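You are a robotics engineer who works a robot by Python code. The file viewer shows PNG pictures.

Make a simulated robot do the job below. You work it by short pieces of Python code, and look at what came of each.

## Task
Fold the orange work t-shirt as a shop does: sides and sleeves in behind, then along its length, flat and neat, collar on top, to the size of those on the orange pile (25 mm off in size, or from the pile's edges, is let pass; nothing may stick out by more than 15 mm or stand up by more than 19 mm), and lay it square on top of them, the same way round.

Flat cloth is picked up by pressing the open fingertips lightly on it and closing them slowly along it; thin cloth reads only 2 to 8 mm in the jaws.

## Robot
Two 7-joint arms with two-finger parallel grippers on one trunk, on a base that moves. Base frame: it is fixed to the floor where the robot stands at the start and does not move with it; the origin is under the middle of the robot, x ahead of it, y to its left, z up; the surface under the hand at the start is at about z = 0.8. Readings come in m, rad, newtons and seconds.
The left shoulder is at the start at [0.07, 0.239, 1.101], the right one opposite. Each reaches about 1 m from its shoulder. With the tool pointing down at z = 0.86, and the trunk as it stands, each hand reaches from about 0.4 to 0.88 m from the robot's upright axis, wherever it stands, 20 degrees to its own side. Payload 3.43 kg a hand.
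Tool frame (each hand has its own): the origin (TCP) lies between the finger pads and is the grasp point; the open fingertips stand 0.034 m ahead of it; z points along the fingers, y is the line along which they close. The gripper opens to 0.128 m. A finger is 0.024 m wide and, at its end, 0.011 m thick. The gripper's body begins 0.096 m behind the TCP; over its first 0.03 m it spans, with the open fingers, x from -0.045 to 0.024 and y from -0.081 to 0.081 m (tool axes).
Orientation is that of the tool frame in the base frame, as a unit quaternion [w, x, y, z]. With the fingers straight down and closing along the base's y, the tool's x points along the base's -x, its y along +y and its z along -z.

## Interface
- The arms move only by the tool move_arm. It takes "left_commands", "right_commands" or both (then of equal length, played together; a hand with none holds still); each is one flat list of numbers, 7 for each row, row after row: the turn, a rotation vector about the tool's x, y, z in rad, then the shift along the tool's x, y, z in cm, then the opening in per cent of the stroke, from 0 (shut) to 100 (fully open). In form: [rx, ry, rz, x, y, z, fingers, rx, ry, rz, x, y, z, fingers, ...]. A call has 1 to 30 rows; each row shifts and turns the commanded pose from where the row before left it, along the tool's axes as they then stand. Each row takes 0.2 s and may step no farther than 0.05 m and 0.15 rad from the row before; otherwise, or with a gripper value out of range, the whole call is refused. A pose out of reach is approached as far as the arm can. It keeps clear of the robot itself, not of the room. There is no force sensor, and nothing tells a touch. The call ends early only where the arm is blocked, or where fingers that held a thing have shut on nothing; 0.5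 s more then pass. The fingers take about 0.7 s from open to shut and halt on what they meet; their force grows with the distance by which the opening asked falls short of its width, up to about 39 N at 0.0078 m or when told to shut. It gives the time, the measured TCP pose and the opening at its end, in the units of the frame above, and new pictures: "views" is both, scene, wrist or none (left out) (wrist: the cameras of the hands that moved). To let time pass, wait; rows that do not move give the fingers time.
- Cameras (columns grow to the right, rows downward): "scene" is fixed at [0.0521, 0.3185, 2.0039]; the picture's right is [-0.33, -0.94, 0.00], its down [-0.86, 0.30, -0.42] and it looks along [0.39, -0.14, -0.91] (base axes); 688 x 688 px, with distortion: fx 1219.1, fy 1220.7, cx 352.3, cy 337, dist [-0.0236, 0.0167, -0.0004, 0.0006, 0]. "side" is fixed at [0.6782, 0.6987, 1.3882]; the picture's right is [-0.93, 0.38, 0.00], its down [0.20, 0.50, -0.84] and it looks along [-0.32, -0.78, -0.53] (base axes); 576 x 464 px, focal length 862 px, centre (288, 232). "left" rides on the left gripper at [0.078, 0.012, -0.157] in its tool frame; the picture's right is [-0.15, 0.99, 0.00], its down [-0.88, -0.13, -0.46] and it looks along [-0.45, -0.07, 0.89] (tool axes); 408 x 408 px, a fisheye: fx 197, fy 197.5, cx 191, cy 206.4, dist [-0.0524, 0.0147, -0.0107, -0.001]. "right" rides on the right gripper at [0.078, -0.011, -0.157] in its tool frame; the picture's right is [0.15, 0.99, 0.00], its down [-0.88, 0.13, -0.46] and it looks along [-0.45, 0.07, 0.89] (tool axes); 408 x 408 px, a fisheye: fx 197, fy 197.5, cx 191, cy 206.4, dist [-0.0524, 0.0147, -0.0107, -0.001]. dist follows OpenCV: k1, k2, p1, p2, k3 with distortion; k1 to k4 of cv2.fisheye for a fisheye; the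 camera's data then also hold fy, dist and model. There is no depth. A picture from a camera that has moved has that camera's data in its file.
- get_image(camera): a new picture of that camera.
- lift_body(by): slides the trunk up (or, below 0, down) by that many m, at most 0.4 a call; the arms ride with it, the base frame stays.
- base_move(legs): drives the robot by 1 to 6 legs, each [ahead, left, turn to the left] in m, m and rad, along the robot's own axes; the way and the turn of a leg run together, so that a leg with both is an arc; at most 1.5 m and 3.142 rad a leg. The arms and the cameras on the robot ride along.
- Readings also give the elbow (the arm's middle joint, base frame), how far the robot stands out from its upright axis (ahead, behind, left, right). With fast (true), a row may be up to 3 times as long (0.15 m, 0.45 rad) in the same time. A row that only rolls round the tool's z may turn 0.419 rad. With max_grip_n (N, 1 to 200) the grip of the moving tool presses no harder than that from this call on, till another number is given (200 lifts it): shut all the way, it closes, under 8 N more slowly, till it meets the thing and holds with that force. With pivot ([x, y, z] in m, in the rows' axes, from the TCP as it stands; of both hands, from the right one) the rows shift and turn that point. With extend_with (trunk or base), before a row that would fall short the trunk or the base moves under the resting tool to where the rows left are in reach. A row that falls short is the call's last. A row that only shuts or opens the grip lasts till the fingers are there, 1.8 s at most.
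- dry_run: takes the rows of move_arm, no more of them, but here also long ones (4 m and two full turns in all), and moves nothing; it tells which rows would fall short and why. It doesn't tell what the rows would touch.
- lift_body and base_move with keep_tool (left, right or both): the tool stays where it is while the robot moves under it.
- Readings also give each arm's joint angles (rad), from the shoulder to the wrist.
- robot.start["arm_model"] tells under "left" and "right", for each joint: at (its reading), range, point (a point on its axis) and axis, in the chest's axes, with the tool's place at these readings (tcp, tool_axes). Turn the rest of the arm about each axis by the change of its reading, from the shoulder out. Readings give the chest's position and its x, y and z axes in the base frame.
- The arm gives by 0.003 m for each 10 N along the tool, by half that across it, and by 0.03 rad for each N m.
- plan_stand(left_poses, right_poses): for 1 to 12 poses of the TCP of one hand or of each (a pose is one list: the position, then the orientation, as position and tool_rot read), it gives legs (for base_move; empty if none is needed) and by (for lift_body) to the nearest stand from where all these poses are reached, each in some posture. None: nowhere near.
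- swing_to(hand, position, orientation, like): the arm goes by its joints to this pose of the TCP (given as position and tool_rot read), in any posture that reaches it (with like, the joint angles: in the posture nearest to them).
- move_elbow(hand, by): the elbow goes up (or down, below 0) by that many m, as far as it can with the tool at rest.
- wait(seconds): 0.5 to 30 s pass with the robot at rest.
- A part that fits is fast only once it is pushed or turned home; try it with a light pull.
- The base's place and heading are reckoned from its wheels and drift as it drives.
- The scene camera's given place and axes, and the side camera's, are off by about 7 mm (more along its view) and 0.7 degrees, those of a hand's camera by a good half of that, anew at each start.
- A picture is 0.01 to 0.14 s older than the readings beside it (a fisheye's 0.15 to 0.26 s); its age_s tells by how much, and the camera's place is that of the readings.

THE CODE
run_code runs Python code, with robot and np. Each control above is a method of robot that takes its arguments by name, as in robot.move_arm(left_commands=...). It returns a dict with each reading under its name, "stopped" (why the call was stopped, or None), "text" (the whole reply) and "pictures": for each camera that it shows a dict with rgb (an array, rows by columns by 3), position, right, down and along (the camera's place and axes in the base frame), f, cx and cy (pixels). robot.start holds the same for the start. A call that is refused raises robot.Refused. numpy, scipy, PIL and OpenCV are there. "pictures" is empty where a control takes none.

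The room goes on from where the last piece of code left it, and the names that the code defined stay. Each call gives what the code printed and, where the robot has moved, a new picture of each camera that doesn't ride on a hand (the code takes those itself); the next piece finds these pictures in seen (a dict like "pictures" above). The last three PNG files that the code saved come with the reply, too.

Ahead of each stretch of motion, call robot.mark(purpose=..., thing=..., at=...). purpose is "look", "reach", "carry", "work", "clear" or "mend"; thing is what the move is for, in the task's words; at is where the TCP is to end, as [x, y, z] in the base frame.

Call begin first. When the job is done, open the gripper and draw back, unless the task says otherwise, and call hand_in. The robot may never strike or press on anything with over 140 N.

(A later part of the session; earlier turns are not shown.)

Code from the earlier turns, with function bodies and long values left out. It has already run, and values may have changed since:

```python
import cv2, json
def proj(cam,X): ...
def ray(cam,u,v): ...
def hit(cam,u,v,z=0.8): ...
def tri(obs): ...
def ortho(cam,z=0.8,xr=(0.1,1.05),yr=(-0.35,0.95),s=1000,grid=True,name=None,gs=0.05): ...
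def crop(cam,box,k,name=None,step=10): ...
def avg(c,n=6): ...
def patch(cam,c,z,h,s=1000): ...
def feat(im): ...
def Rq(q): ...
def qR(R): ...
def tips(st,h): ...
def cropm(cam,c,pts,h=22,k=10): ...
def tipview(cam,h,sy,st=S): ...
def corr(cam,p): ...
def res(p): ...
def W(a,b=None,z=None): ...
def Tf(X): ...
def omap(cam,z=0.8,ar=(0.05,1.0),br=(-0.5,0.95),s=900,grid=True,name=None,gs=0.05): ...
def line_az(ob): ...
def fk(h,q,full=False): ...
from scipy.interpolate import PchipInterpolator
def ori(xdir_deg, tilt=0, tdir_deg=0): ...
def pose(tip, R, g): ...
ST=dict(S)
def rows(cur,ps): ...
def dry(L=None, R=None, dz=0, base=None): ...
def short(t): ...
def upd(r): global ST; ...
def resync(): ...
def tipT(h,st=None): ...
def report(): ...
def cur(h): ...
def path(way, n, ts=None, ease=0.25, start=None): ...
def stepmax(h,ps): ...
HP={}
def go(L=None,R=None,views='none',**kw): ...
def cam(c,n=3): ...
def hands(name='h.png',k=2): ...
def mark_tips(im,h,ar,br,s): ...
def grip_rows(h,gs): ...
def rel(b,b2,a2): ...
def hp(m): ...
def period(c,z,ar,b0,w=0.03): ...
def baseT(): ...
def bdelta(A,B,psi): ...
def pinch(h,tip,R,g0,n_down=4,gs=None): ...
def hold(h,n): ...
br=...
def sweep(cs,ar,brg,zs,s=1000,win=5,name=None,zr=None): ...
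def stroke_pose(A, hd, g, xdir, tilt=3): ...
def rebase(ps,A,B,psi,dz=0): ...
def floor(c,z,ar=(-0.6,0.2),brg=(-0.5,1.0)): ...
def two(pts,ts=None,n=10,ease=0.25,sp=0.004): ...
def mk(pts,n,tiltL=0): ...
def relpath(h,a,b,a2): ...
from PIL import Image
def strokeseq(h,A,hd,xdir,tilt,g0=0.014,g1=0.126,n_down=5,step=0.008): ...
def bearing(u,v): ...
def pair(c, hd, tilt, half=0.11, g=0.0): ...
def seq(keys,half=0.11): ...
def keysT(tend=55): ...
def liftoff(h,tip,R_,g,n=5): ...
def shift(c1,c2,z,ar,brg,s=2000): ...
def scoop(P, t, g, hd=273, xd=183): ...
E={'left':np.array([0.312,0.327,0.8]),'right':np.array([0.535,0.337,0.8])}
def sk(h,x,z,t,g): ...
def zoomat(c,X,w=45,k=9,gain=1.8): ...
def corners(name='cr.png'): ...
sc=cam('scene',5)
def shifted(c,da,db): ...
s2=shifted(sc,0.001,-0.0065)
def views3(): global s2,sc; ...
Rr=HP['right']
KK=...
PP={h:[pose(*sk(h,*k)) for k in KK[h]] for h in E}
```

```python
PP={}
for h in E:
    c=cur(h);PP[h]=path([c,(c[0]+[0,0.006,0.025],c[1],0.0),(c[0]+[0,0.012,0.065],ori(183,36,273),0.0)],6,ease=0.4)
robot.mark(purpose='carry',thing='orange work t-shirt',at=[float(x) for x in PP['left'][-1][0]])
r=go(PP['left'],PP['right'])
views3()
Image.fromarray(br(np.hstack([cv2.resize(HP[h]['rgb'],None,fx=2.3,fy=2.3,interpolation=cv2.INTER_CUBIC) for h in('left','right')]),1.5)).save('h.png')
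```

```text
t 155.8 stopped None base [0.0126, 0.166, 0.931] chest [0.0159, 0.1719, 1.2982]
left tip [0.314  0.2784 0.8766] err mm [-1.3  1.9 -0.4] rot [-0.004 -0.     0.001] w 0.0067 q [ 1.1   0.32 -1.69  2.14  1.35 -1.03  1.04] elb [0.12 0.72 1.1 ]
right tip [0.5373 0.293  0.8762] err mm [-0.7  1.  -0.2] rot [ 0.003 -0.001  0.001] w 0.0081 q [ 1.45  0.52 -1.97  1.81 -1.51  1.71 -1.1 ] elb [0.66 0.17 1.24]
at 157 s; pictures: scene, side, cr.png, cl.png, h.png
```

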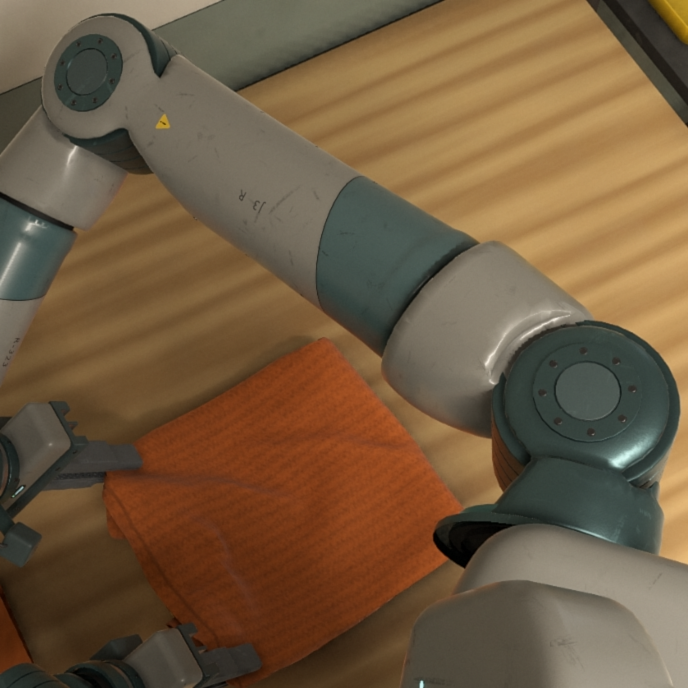

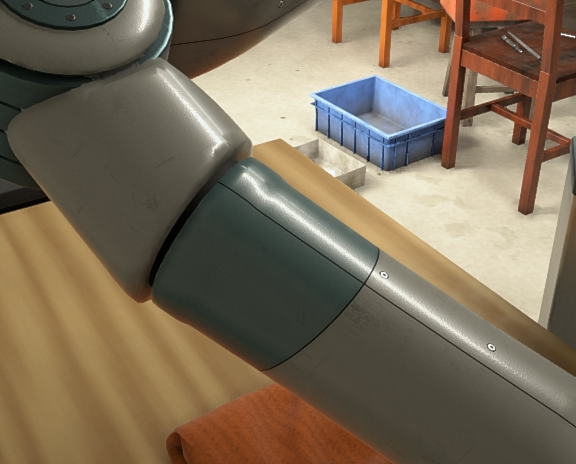

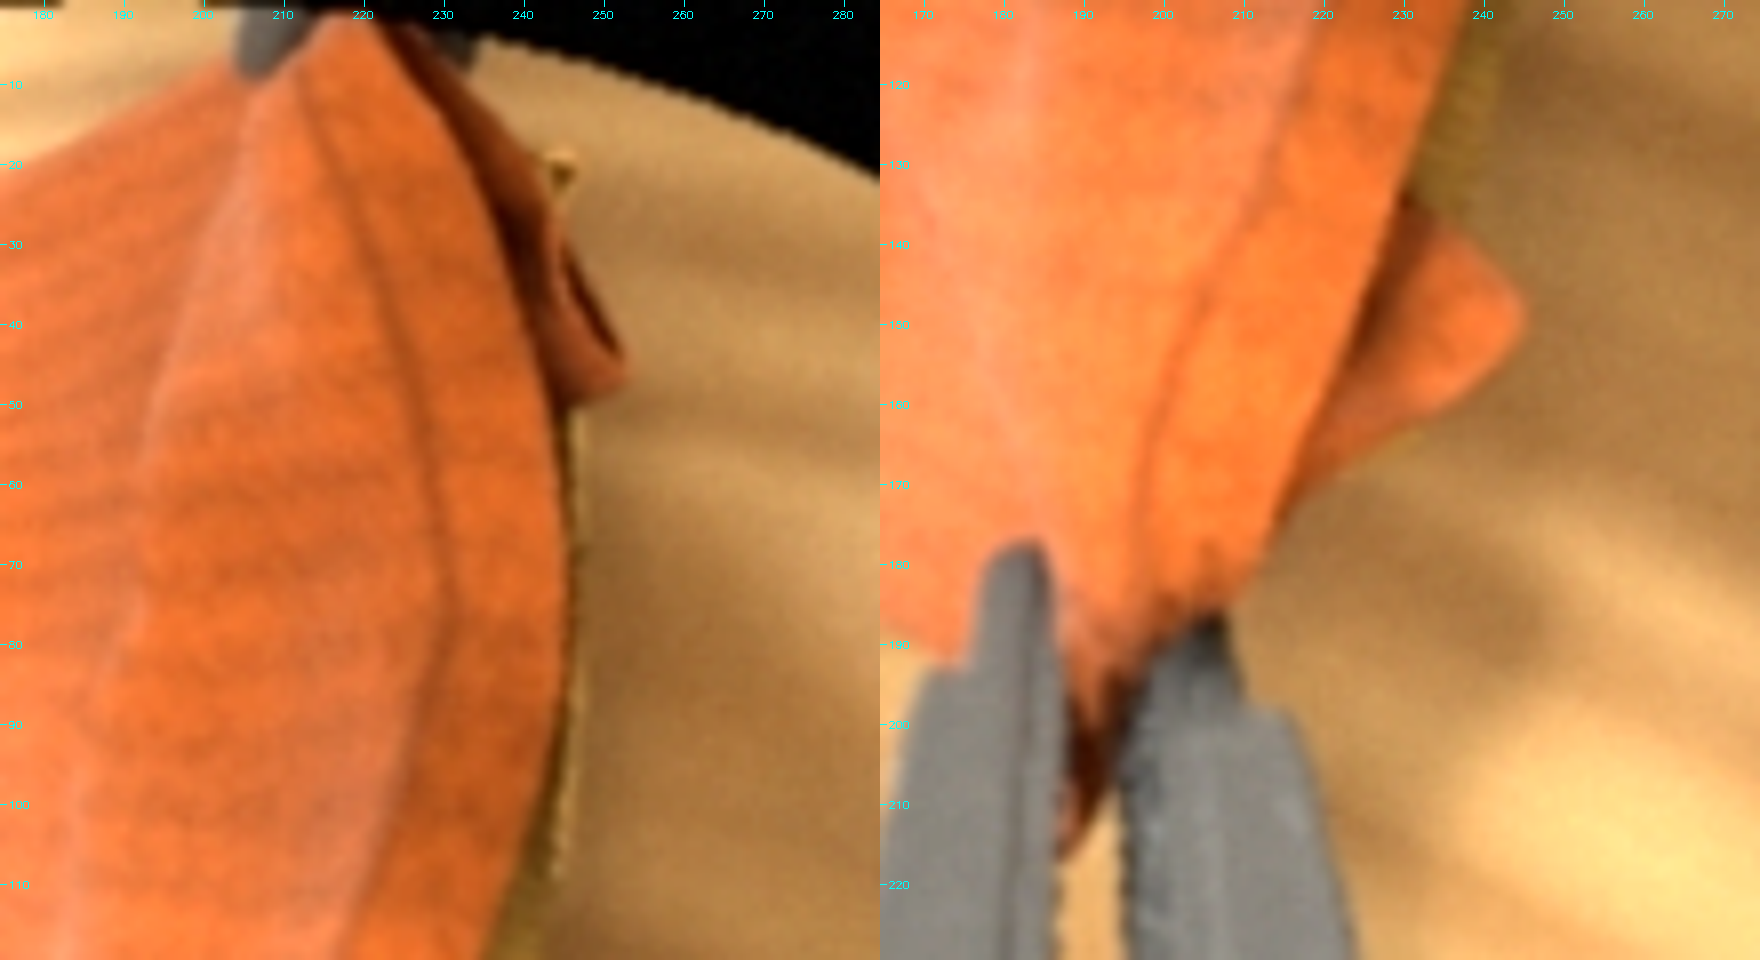

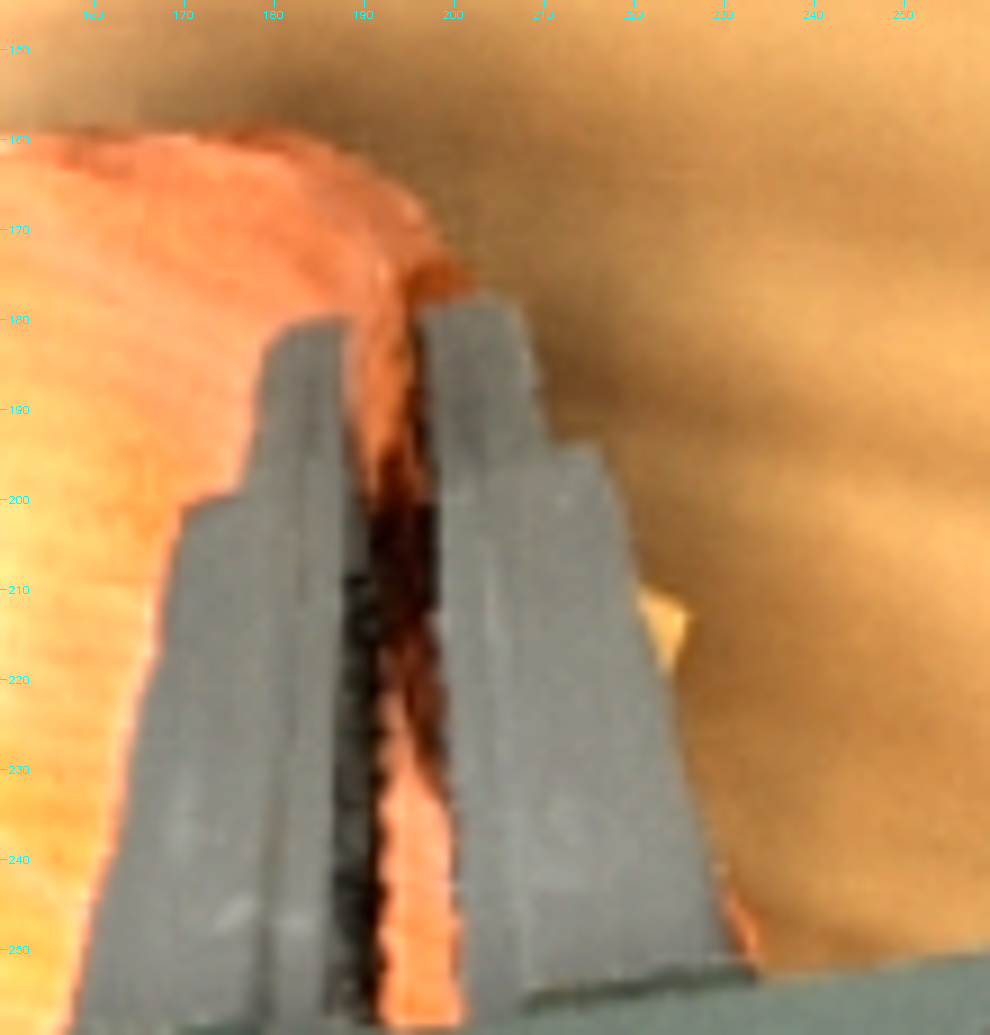

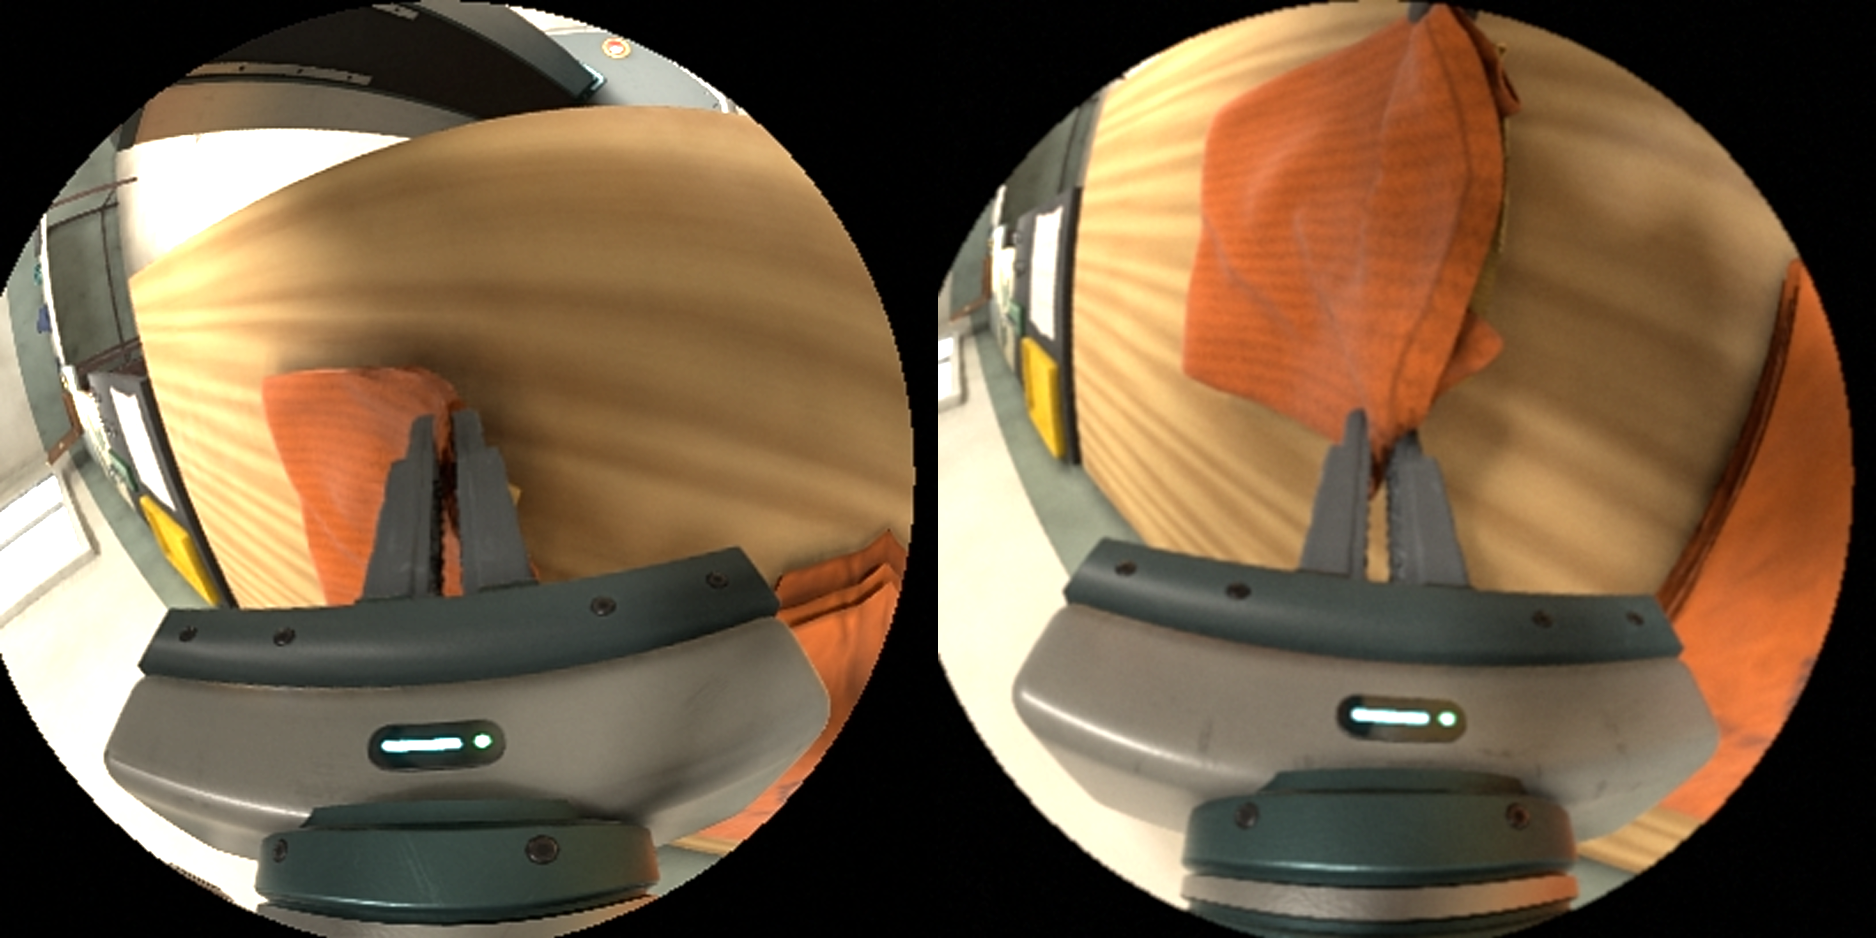

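```python
def pairpath(keys,n,ts=None,ease=0.25):
    # keys: (a,b,z,heading,tilt,half); starts from where the hands are; both hands move as one body
    cl,cr=cur('left'),cur('right');c0=(cl[0]+cr[0])/2;d=cl[0]-cr[0]
    hd0=np.degrees(np.arctan2(d[1],d[0]))%360;z=cl[1][:,2];dd=np.array([np.cos(np.radians(hd0+90)),np.sin(np.radians(hd0+90))])
    t0=np.degrees(np.arctan2(z[:2]@dd,-z[2]));K=np.array([(*c0,hd0,t0,np.linalg.norm(d[:2])/2)]+list(keys),float)
    if ts is None: ts=np.r_[0,np.cumsum(np.linalg.norm(np.diff(K[:,:3],axis=0),axis=1)+0.1*np.abs(np.radians(np.diff(K[:,3])))+0.05*np.abs(np.radians(np.diff(K[:,4])))+1e-4)]
    ts=np.array(ts,float)/ts[-1]
    u=np.linspace(0,1,401);v=np.clip(np.minimum(u,1-u)/ease,0,1)*0.85+0.15;s=np.r_[0,np.cumsum((v[1:]+v[:-1])/2)];s/=s[-1]
    kk=PchipInterpolator(ts,K)(np.interp(np.arange(1,n+1)/n,u,s))
    P2=[pair(k[:3],k[3],k[4],k[5]) for k in kk]
    return [pose(*p[0]) for p in P2],[pose(*p[1]) for p in P2]
L,R=pairpath([(0.428,0.275,0.98,184,30,0.1125),(0.435,0.27,1.09,183,12,0.113),(0.45,0.285,1.185,178,0,0.113)],18)
print(short(dry(L,R)),stepmax('left',L),stepmax('right',R))
robot.mark(purpose='carry',thing='orange work t-shirt',at=[float(x) for x in L[-1][0]])
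r=go(L,R)
hands()
```

```text
every row is in reach (np.float64(0.071), np.float64(2.37)) (np.float64(0.071), np.float64(2.37))
t 166.3 stopped None base [0.0126, 0.166, 0.931] chest [0.0169, 0.1704, 1.2971]
left tip [0.3369 0.2902 1.1842] err mm [-0.2  1.2 -0.8] rot [ 0.002  0.002 -0.001] w 0.0067 q [ 1.87 -0.08 -1.32  2.09  1.94 -1.62  1.41] elb [0.26 0.62 1.43]
right tip [0.5619 0.2829 1.1843] err mm [-1.1  1.9 -0.7] rot [-0.    -0.002 -0.001] w 0.0078 q [ 1.98  0.98 -1.58  2.19 -1.2   1.7  -1.1 ] elb [ 0.67 -0.03  1.4 ]
at 167 s; pictures: scene, side, h.png
```

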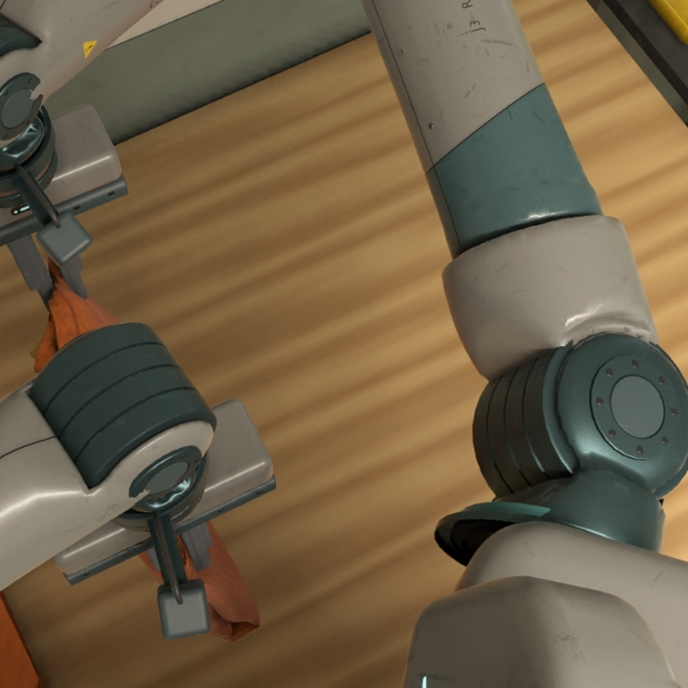

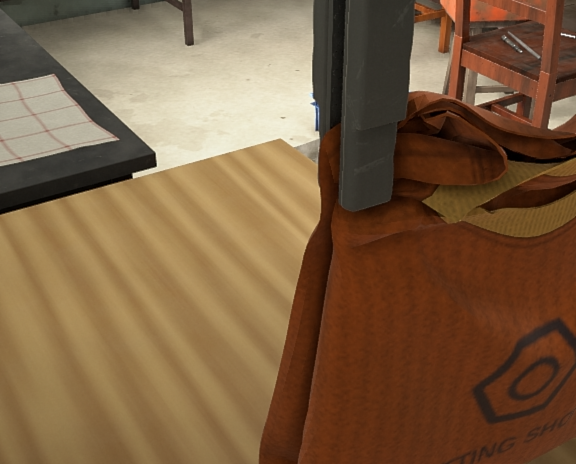

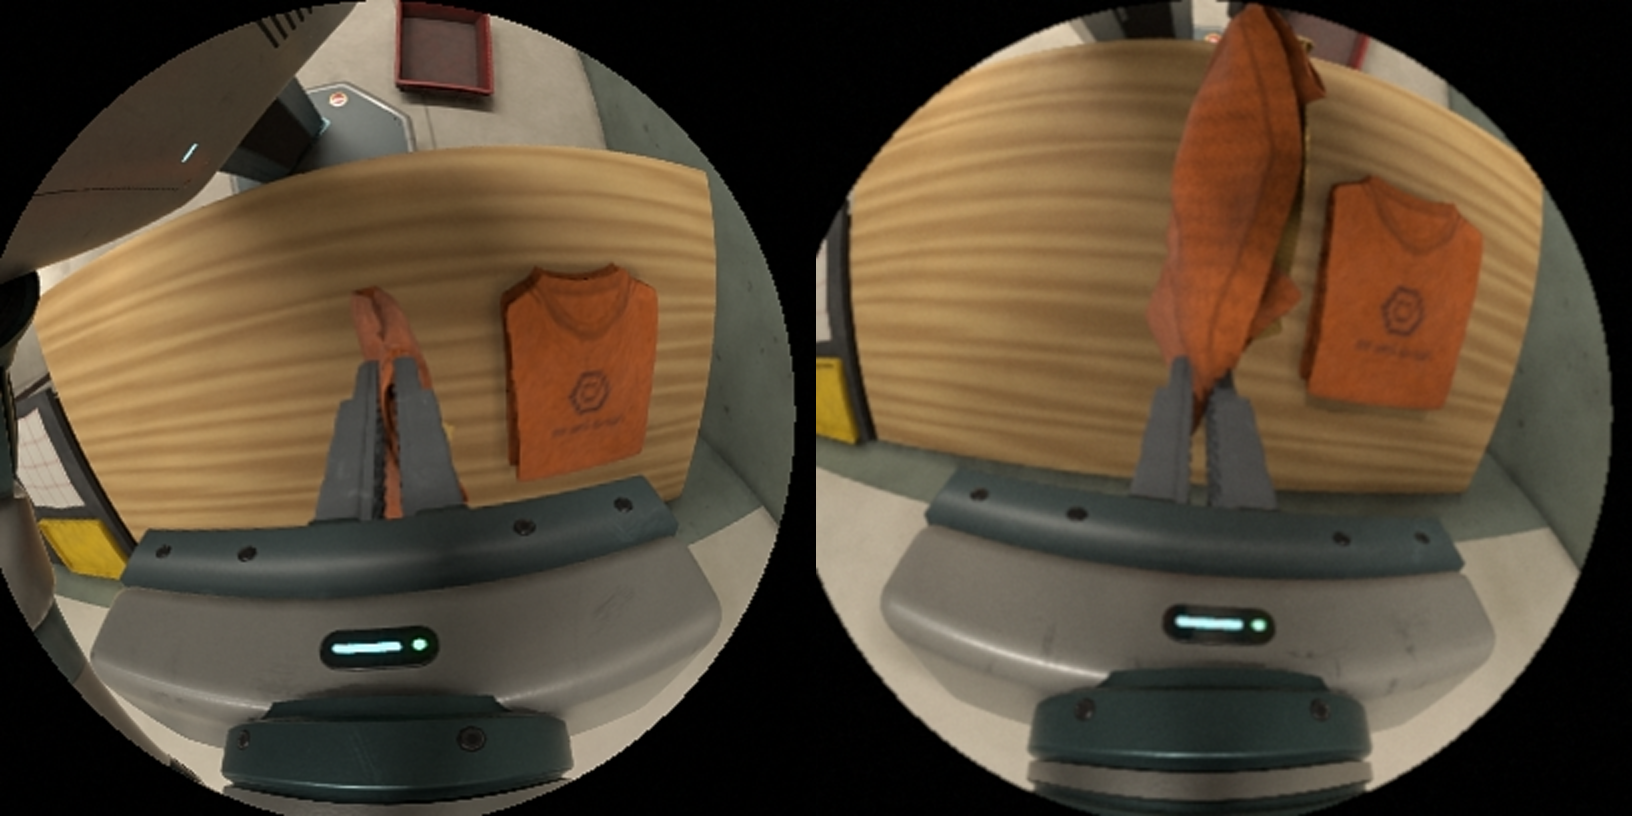

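```python
H9={h:cam(h,6) for h in('left','right')};sd=cam('side',5);sc=cam('scene',4);s2=shifted(sc,0.001,-0.0065)
d=dict(sd);d['rgb']=br(sd['rgb'],2.2);crop(d,(250,60,576,464),4,'sd.png',step=20)
a=[omap(H9[h],0.848,(0.3,0.76),(0.41,0.8),2000,gs=0.05) for h in ('left','right')]
Image.fromarray(br(np.hstack(a),1.5)).save('pl.png')
d=dict(H9['left']);d['rgb']=br(d['rgb'],1.6);a=crop(d,(160,130,240,230),9)
d=dict(s2);d['rgb']=br(d['rgb'],1.6);b=crop(d,(130,508,280,658),6)
Image.fromarray(np.hstack([a,b])).save('cl.png')
print(r['text'][:900])
```

```text
time_s: 166.3
left_position: [0.2844, 0.3418, 1.2182]
left_tool_rot: [-0.001, -0.065, 0.998, 0.001]
left_gripper_width: 0.0067
left_joint angles: [1.866, -0.08, -1.316, 2.089, 1.936, -1.62, 1.414]
left_elbow: [0.155, 0.652, 1.429]
right_position: [0.5074, 0.3718, 1.2183]
right_tool_rot: [0.001, -0.065, 0.998, 0.0]
right_gripper_width: 0.0078
right_joint angles: [1.976, 0.981, -1.585, 2.192, -1.204, 1.7, -1.105]
right_elbow: [0.663, 0.077, 1.402]
left joints allow a turn about the tool's z of: [4.538, -2.443]
right joints allow a turn about the tool's z of: [4.189, -1.92]
trunk travel left (down, up): [-0.778, 0.162]
robot x, y, heading: [0.0126, 0.166, 0.931]
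stands out: [0.56, 0.3, 0.3, 0.65]
chest position: [0.0169, 0.1704, 1.2971]
chest axes: [[0.5953, 0.8035, -0.0037], [-0.8035, 0.5953, 0.0018], [0.0037, 0.0019, 1.0]]
at 167 s; pictures: sd.png, pl.png, cl.png
```

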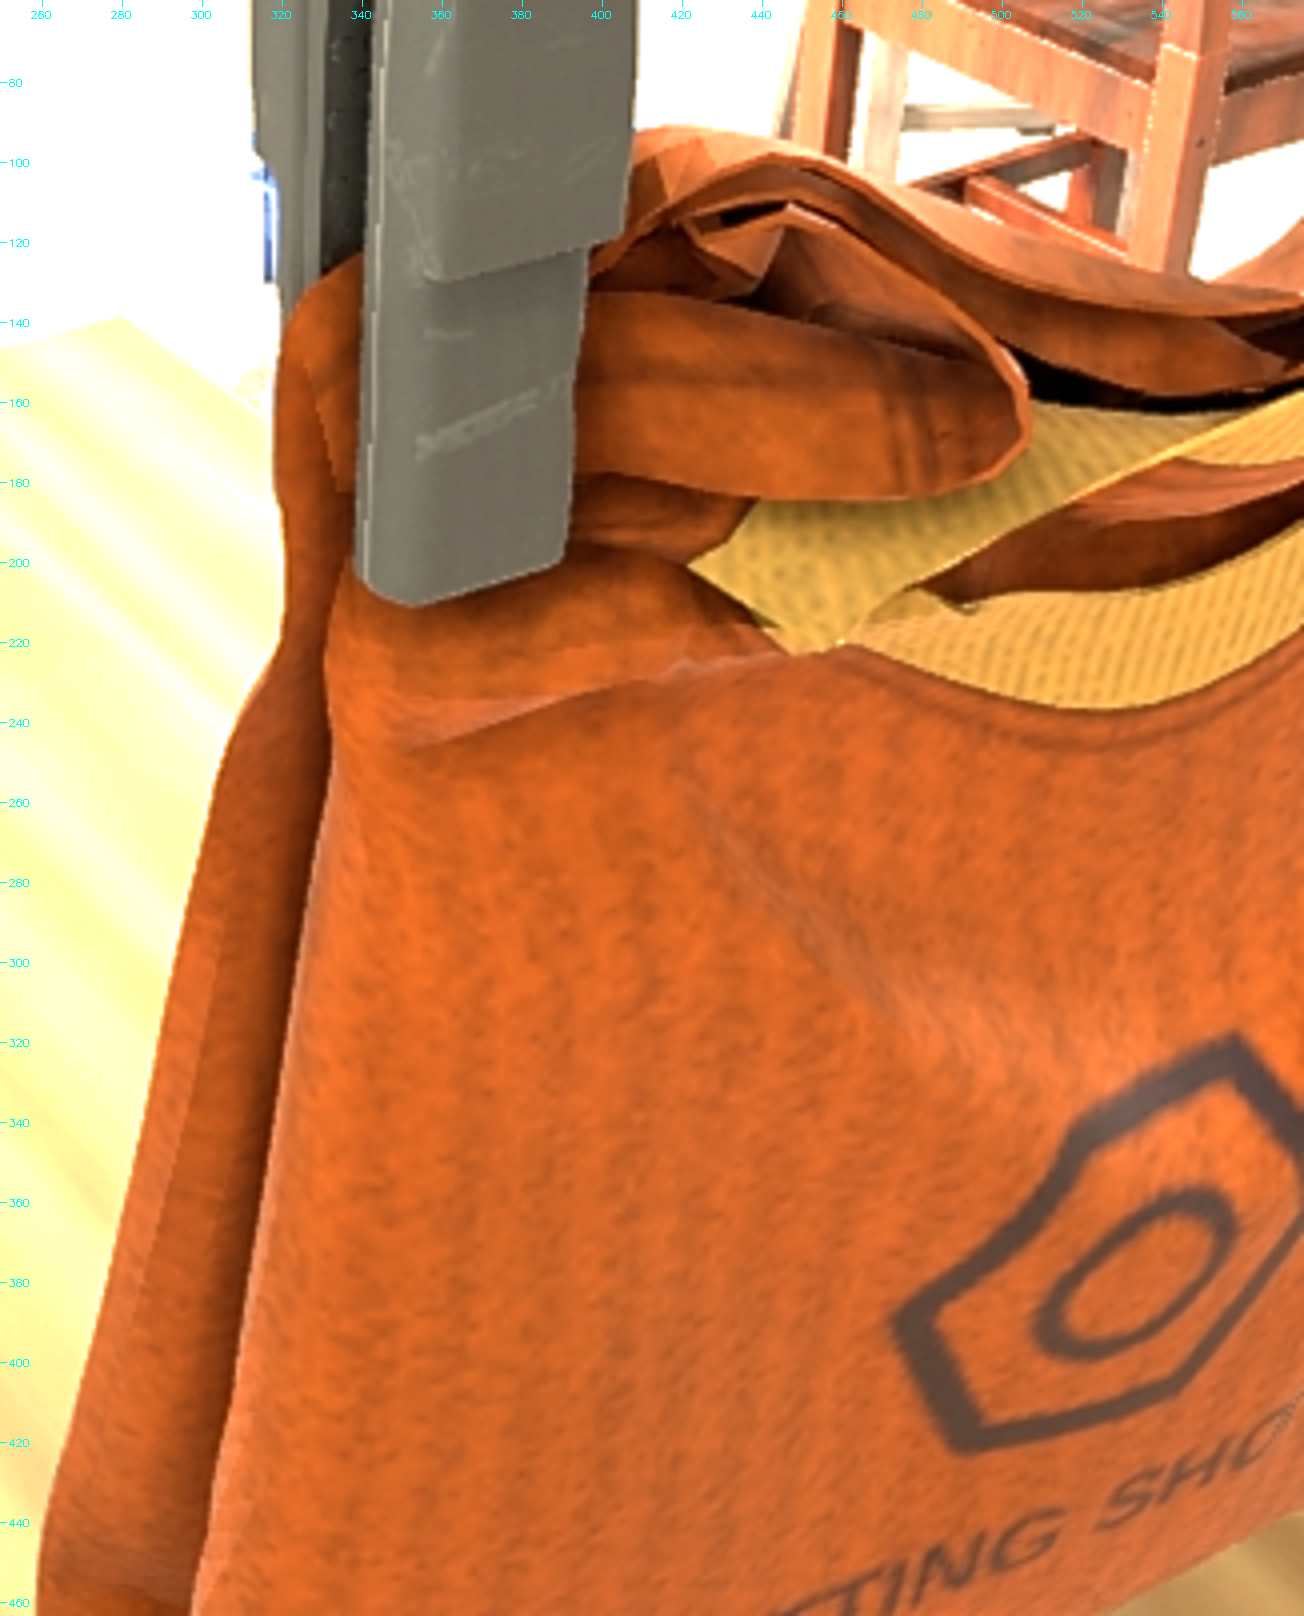

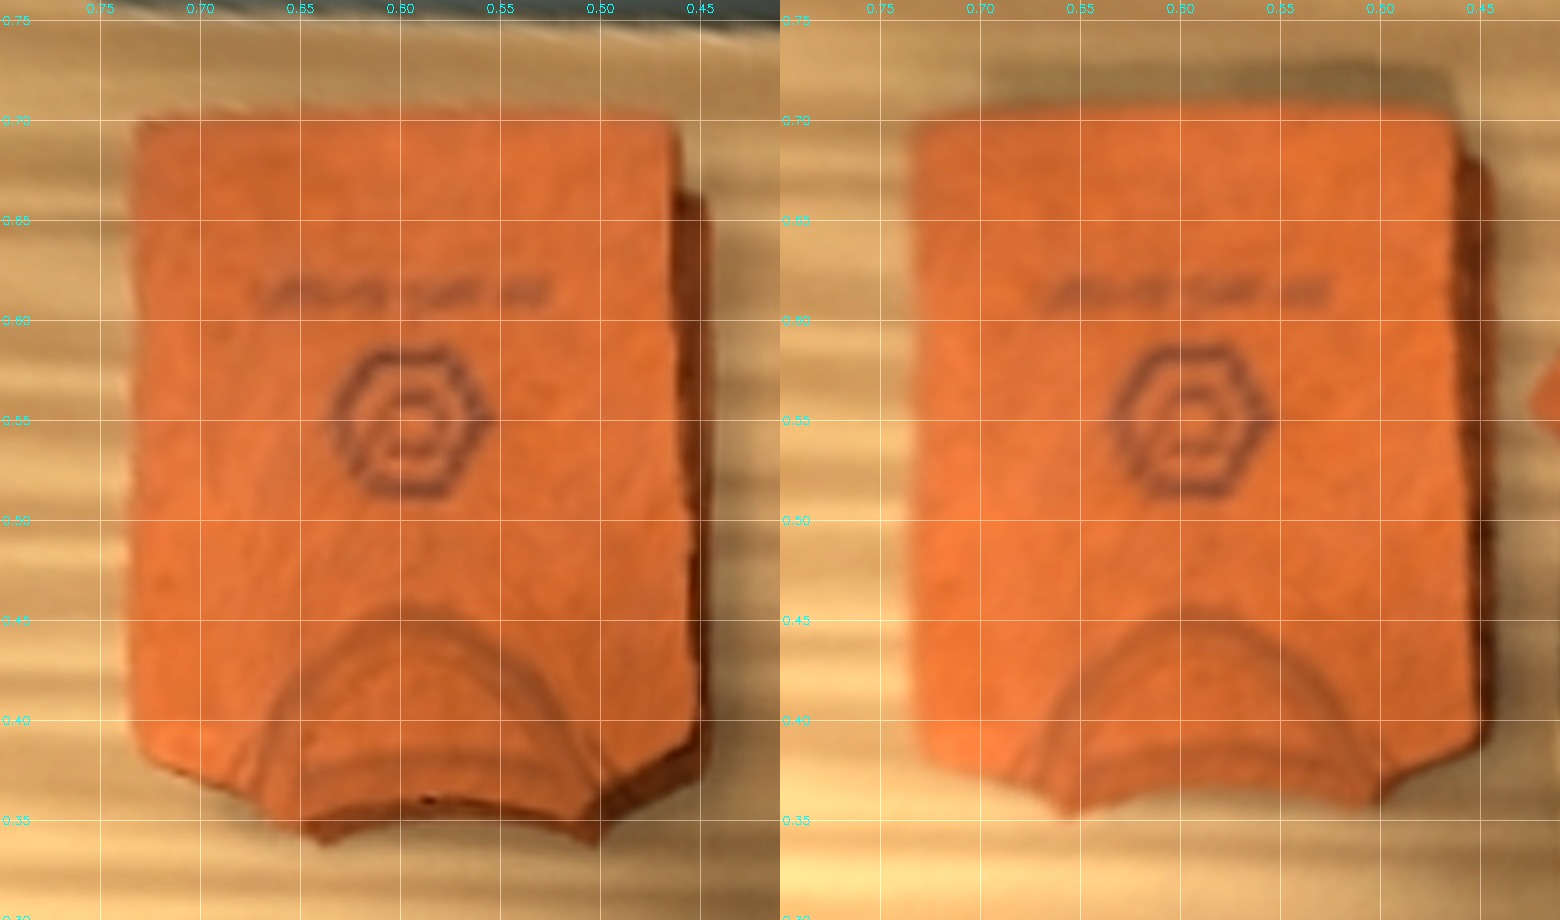

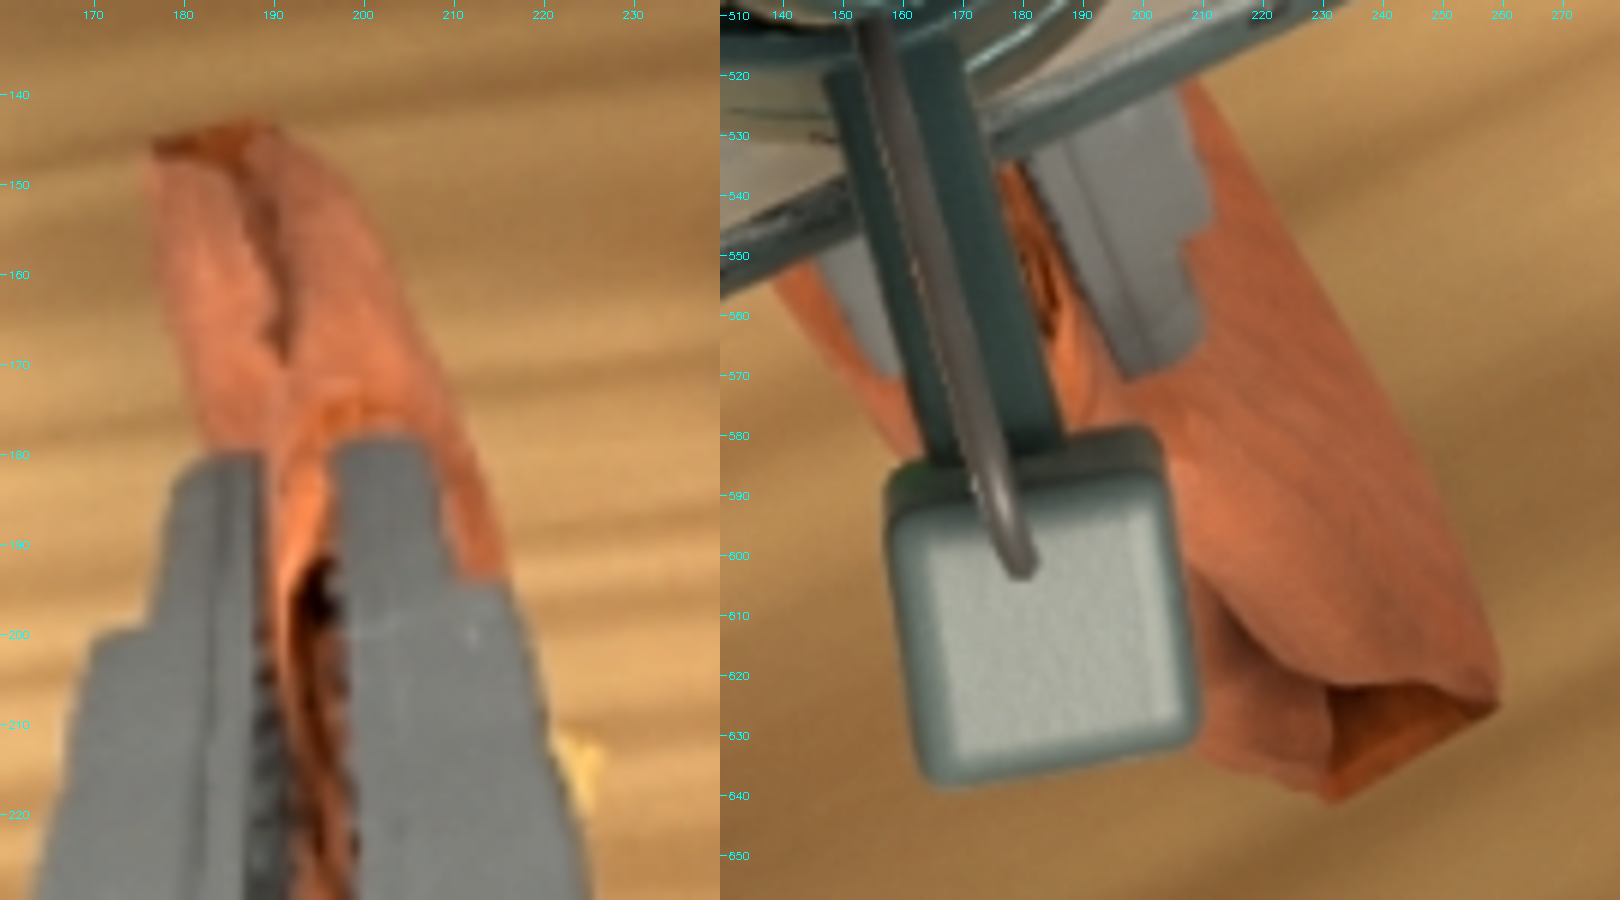

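```python
T=tips(ST,'right')
for k,v in T.items(): print(k,np.round(Tf(v),4),np.round(proj(sd,v),1))
def onb(c,u,v,b):
    o=Tf(c['position']);d=Tf(ray(c,u,v));return o+d*(b-o[1])/d[1]
for n,(u,v,b) in {'tip inner far':(339,203,0.2868),'tip outer near':(390,198,0.297),'step':(358,129,0.299),'loop top out':(330,126,0.283),'tail edge out':(333,182,0.287),'tail edge in':(400,178,0.287),'loop top in':(400,133,0.286),'shoulder seam':(395,196,0.289),'junction':(422,201,0.295),'hem body in':(415,92,0.278)}.items():
    print(n,np.round(onb(sd,u,v,b),4))
X,e=tri([(s2,232,641),(H9['left'],188,143)]);print('near bottom corner',Tf(X),e)
X,e=tri([(s2,260,625),(H9['left'],176,146)]);print('near bottom corner2',Tf(X),e)
for u,v in((259,452),(297,462)): print(np.round(onb(sd,u,v,0.27),3),np.round(onb(sd,u,v,0.30),3))
print('logo',np.round(onb(sd,527,377,0.30),3),'text end',np.round(onb(sd,540,468,0.30),3),'bottom?',np.round(onb(sd,560,442,0.30),3))
```

```text
(-1, -1, 0) [0.5737 0.2786 1.1843] [328.8 194.9]
(-1, -1, 1) [0.5733 0.2676 1.1843] [317.  185.2]
(-1, 1, 0) [0.574  0.2864 1.1843] [337.5 202. ]
(-1, 1, 1) [0.5744 0.2974 1.1843] [350.1 212.3]
(1, -1, 0) [0.5497 0.2795 1.1843] [369.8 183. ]
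(1, -1, 1) [0.5493 0.2685 1.1843] [357.5 173.7]
(1, 1, 0) [0.55   0.2873 1.1843] [378.8 189.7]
(1, 1, 1) [0.5504 0.2983 1.1843] [391.9 199.6]
tip inner far [0.5734 0.2868 1.1838]
tip outer near [0.5506 0.297  1.1846]
step [0.5733 0.299  1.2278]
loop top out [0.5773 0.283  1.2237]
tail edge out [0.5774 0.287  1.1965]
tail edge in [0.5369 0.287  1.1869]
loop top in [0.5383 0.286  1.2115]
shoulder seam [0.5409 0.289  1.1788]
junction [0.5282 0.295  1.175 ]
hem body in [0.5242 0.278  1.2265]
near bottom corner [0.32859534 0.27927391 0.91161282] [array([-1.4,  1.9]), array([-0.7,  0.5])]
near bottom corner2 [0.33284044 0.24938682 0.89503465] [array([-0.2,  1.1]), array([-0.2,  0.4])]
[0.611 0.27  1.021] [0.628 0.3   1.058]
[0.585 0.27  0.998] [0.605 0.3   1.037]
logo [0.428 0.3   1.014] text end [0.393 0.3   0.909] bottom? [0.377 0.3   0.927]
at 167 s; pictures: none, as the robot has not moved
```

```python
def offs(ps,o0,o1):
    n=len(ps);s=(np.arange(1,n+1)/n);s=s*s*(3-2*s)
    return [(p_+W(np.array(o0,float)*(1-k)+np.array(o1,float)*k),R_,g) for (p_,R_,g),k in zip(ps,s)]
L,R=pairpath([(0.50,0.41,1.20,152,-8,0.113),(0.59,0.535,1.20,116,-24,0.113),(0.68,0.592,1.19,94,-36,0.113),(0.728,0.597,1.165,90,-40,0.113)],28)
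L=offs(L,(0,0,0),(0,0,0.008));R=offs(R,(0,0,0),(0,0,-0.008))
print(short(dry(L,R)),stepmax('left',L),stepmax('right',R))
C=np.array([0.784,0.577,1.388])
for h,ps in(('left',L),('right',R)):
    print(h,min(np.linalg.norm(Tf(p_+R_@np.array(q))-C) for p_,R_,g in ps for q in[(0,0,-0.236),(0,0.081,-0.11),(0,-0.081,-0.11),(0.078,0,-0.157),(-0.045,0.081,-0.11),(-0.045,-0.081,-0.11),(0.024,0.081,-0.11),(0.024,-0.081,-0.11)]))
```

```text
every row is in reach (np.float64(0.09), np.float64(2.86)) (np.float64(0.09), np.float64(1.33))
left 0.1341549813377788
right 0.1302095263010355
at 167 s; pictures: scene, side
```

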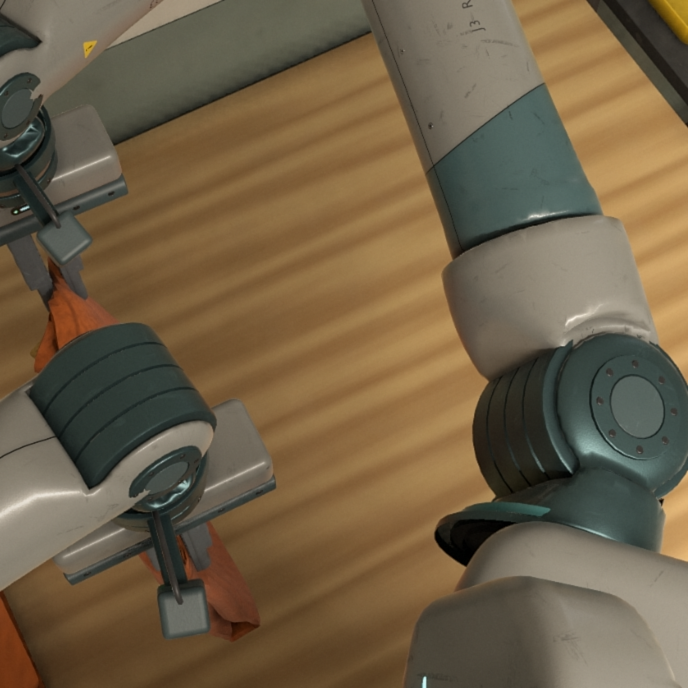

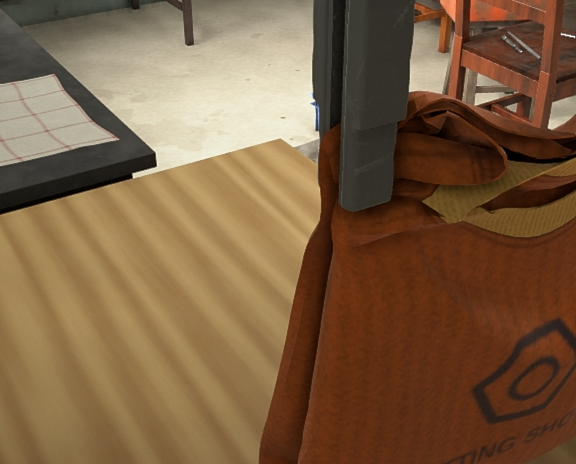

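```python
L,R=pairpath([(0.50,0.41,1.20,152,-7,0.113),(0.59,0.535,1.20,116,-20,0.113),(0.68,0.592,1.19,94,-32,0.113),(0.726,0.597,1.162,90,-35,0.113)],28)
L=offs(L,(0,0,0),(0,0,0.008));R=offs(R,(0,0,0),(0,0,-0.008))
t_=short(dry(L,R));print(t_)
for h,ps in(('left',L),('right',R)):
    print(h,min(np.linalg.norm(Tf(p_+R_@np.array(q))-C) for p_,R_,g in ps for q in[(0,0,-0.236),(0,0.081,-0.11),(0,-0.081,-0.11),(0.078,0,-0.157),(-0.045,0.081,-0.11),(-0.045,-0.081,-0.11),(0.024,0.081,-0.11),(0.024,-0.081,-0.11)]))
if 'every row' in t_:
    robot.mark(purpose='carry',thing='orange work t-shirt',at=[float(x) for x in L[-1][0]])
    r=go(L,R)
    hands()
```

```text
every row is in reach
left 0.12699291637668192
right 0.12294241768709982
t 173.5 stopped None base [0.0126, 0.166, 0.931] chest [0.0171, 0.1729, 1.2977]
left tip [0.7252 0.711  1.1698] err mm [-0.7  1.  -0.2] rot [ 0.002  0.003 -0.001] w 0.0063 q [ 1.61  0.06 -1.31  0.86  1.41 -1.18 -1.56] elb [0.24 0.68 1.32]
right tip [0.7242 0.4859 1.1539] err mm [-2.   1.8 -0.2] rot [ 0.001 -0.005  0.003] w 0.0074 q [ 1.92  0.53 -1.86  1.76 -1.87  1.64  0.39] elb [0.65 0.16 1.42]
at 174 s; pictures: scene, side, h.png
```

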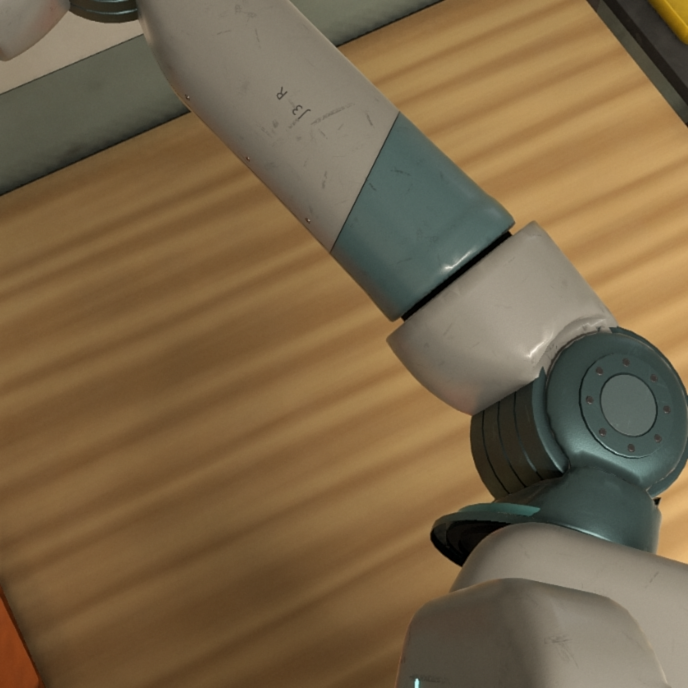

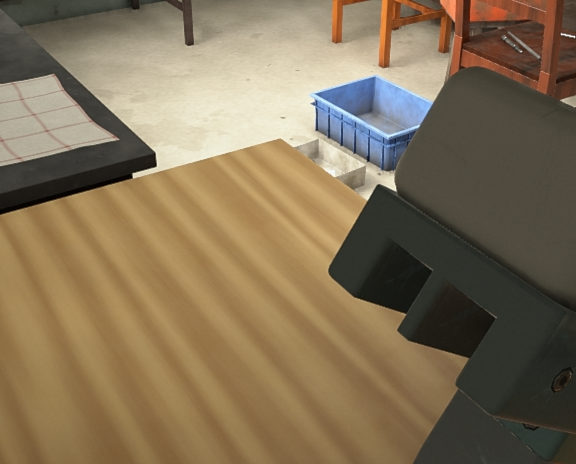

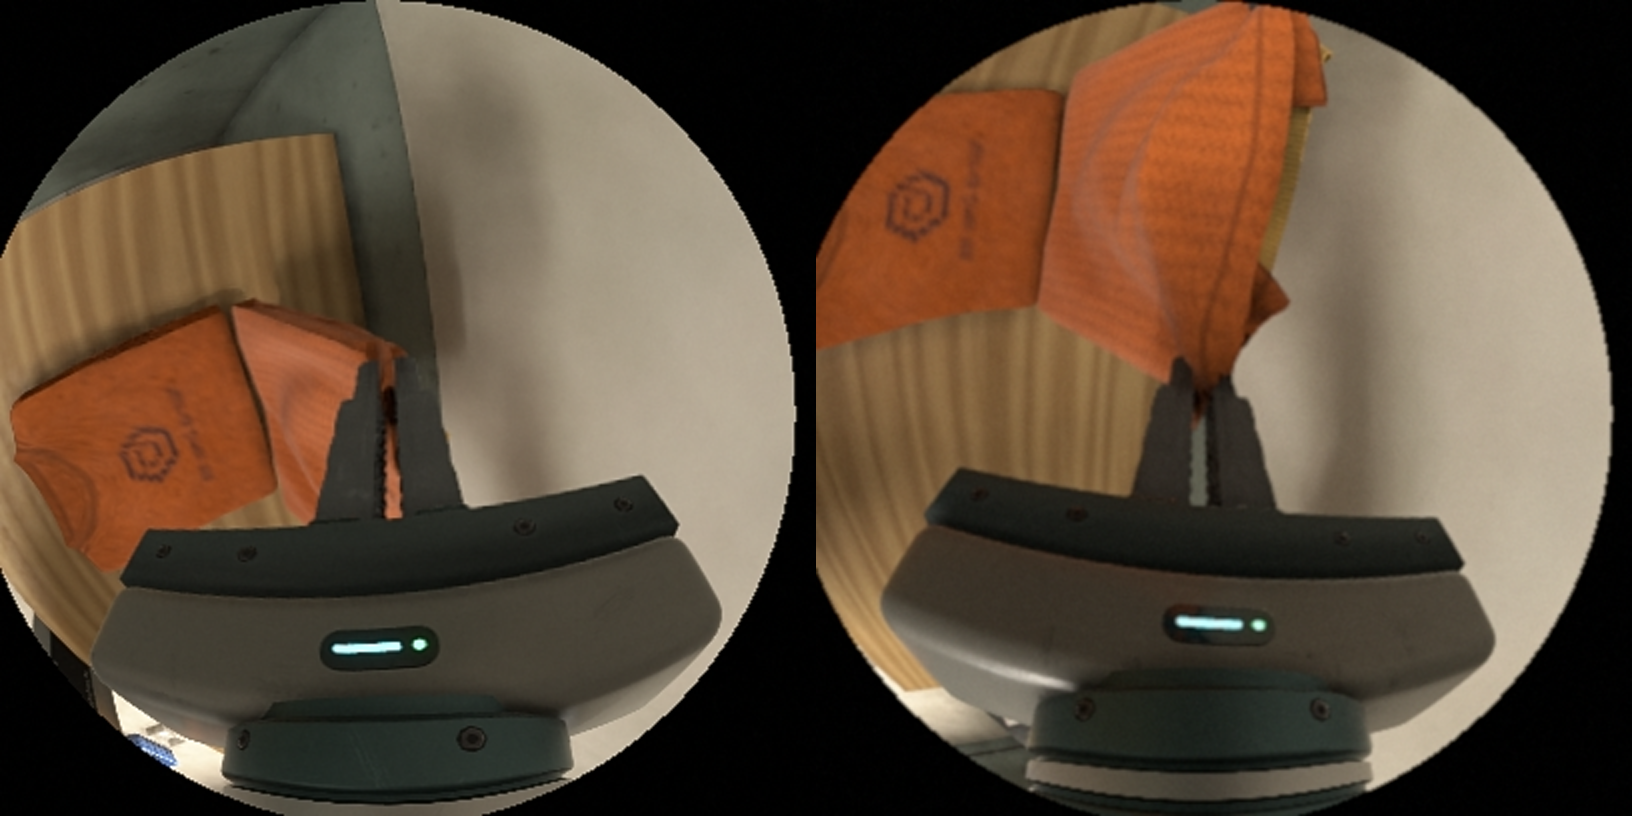

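```python
H10={h:cam(h,6) for h in('left','right')}
d=dict(H10['left']);d['rgb']=br(d['rgb'],1.7);a=crop(d,(95,135,185,265),7)
d=dict(H10['right']);d['rgb']=br(d['rgb'],1.7);b=crop(d,(90,25,180,165),7)[:910]
b=crop(d,(90,30,180,160),7)
Image.fromarray(np.hstack([a,b])).save('cr.png')
a=[omap(H10[h],0.848,(0.3,0.80),(0.40,0.8),1900,gs=0.05) for h in ('left','right')]
Image.fromarray(br(np.hstack(a),1.5)).save('pl.png')
for h in H10: print(Tf(H10[h]['position']))
```

```text
[0.62193331 0.78911325 1.33253786]
[0.60021284 0.56454852 1.30695576]
at 178 s; pictures: cr.png, pl.png
```

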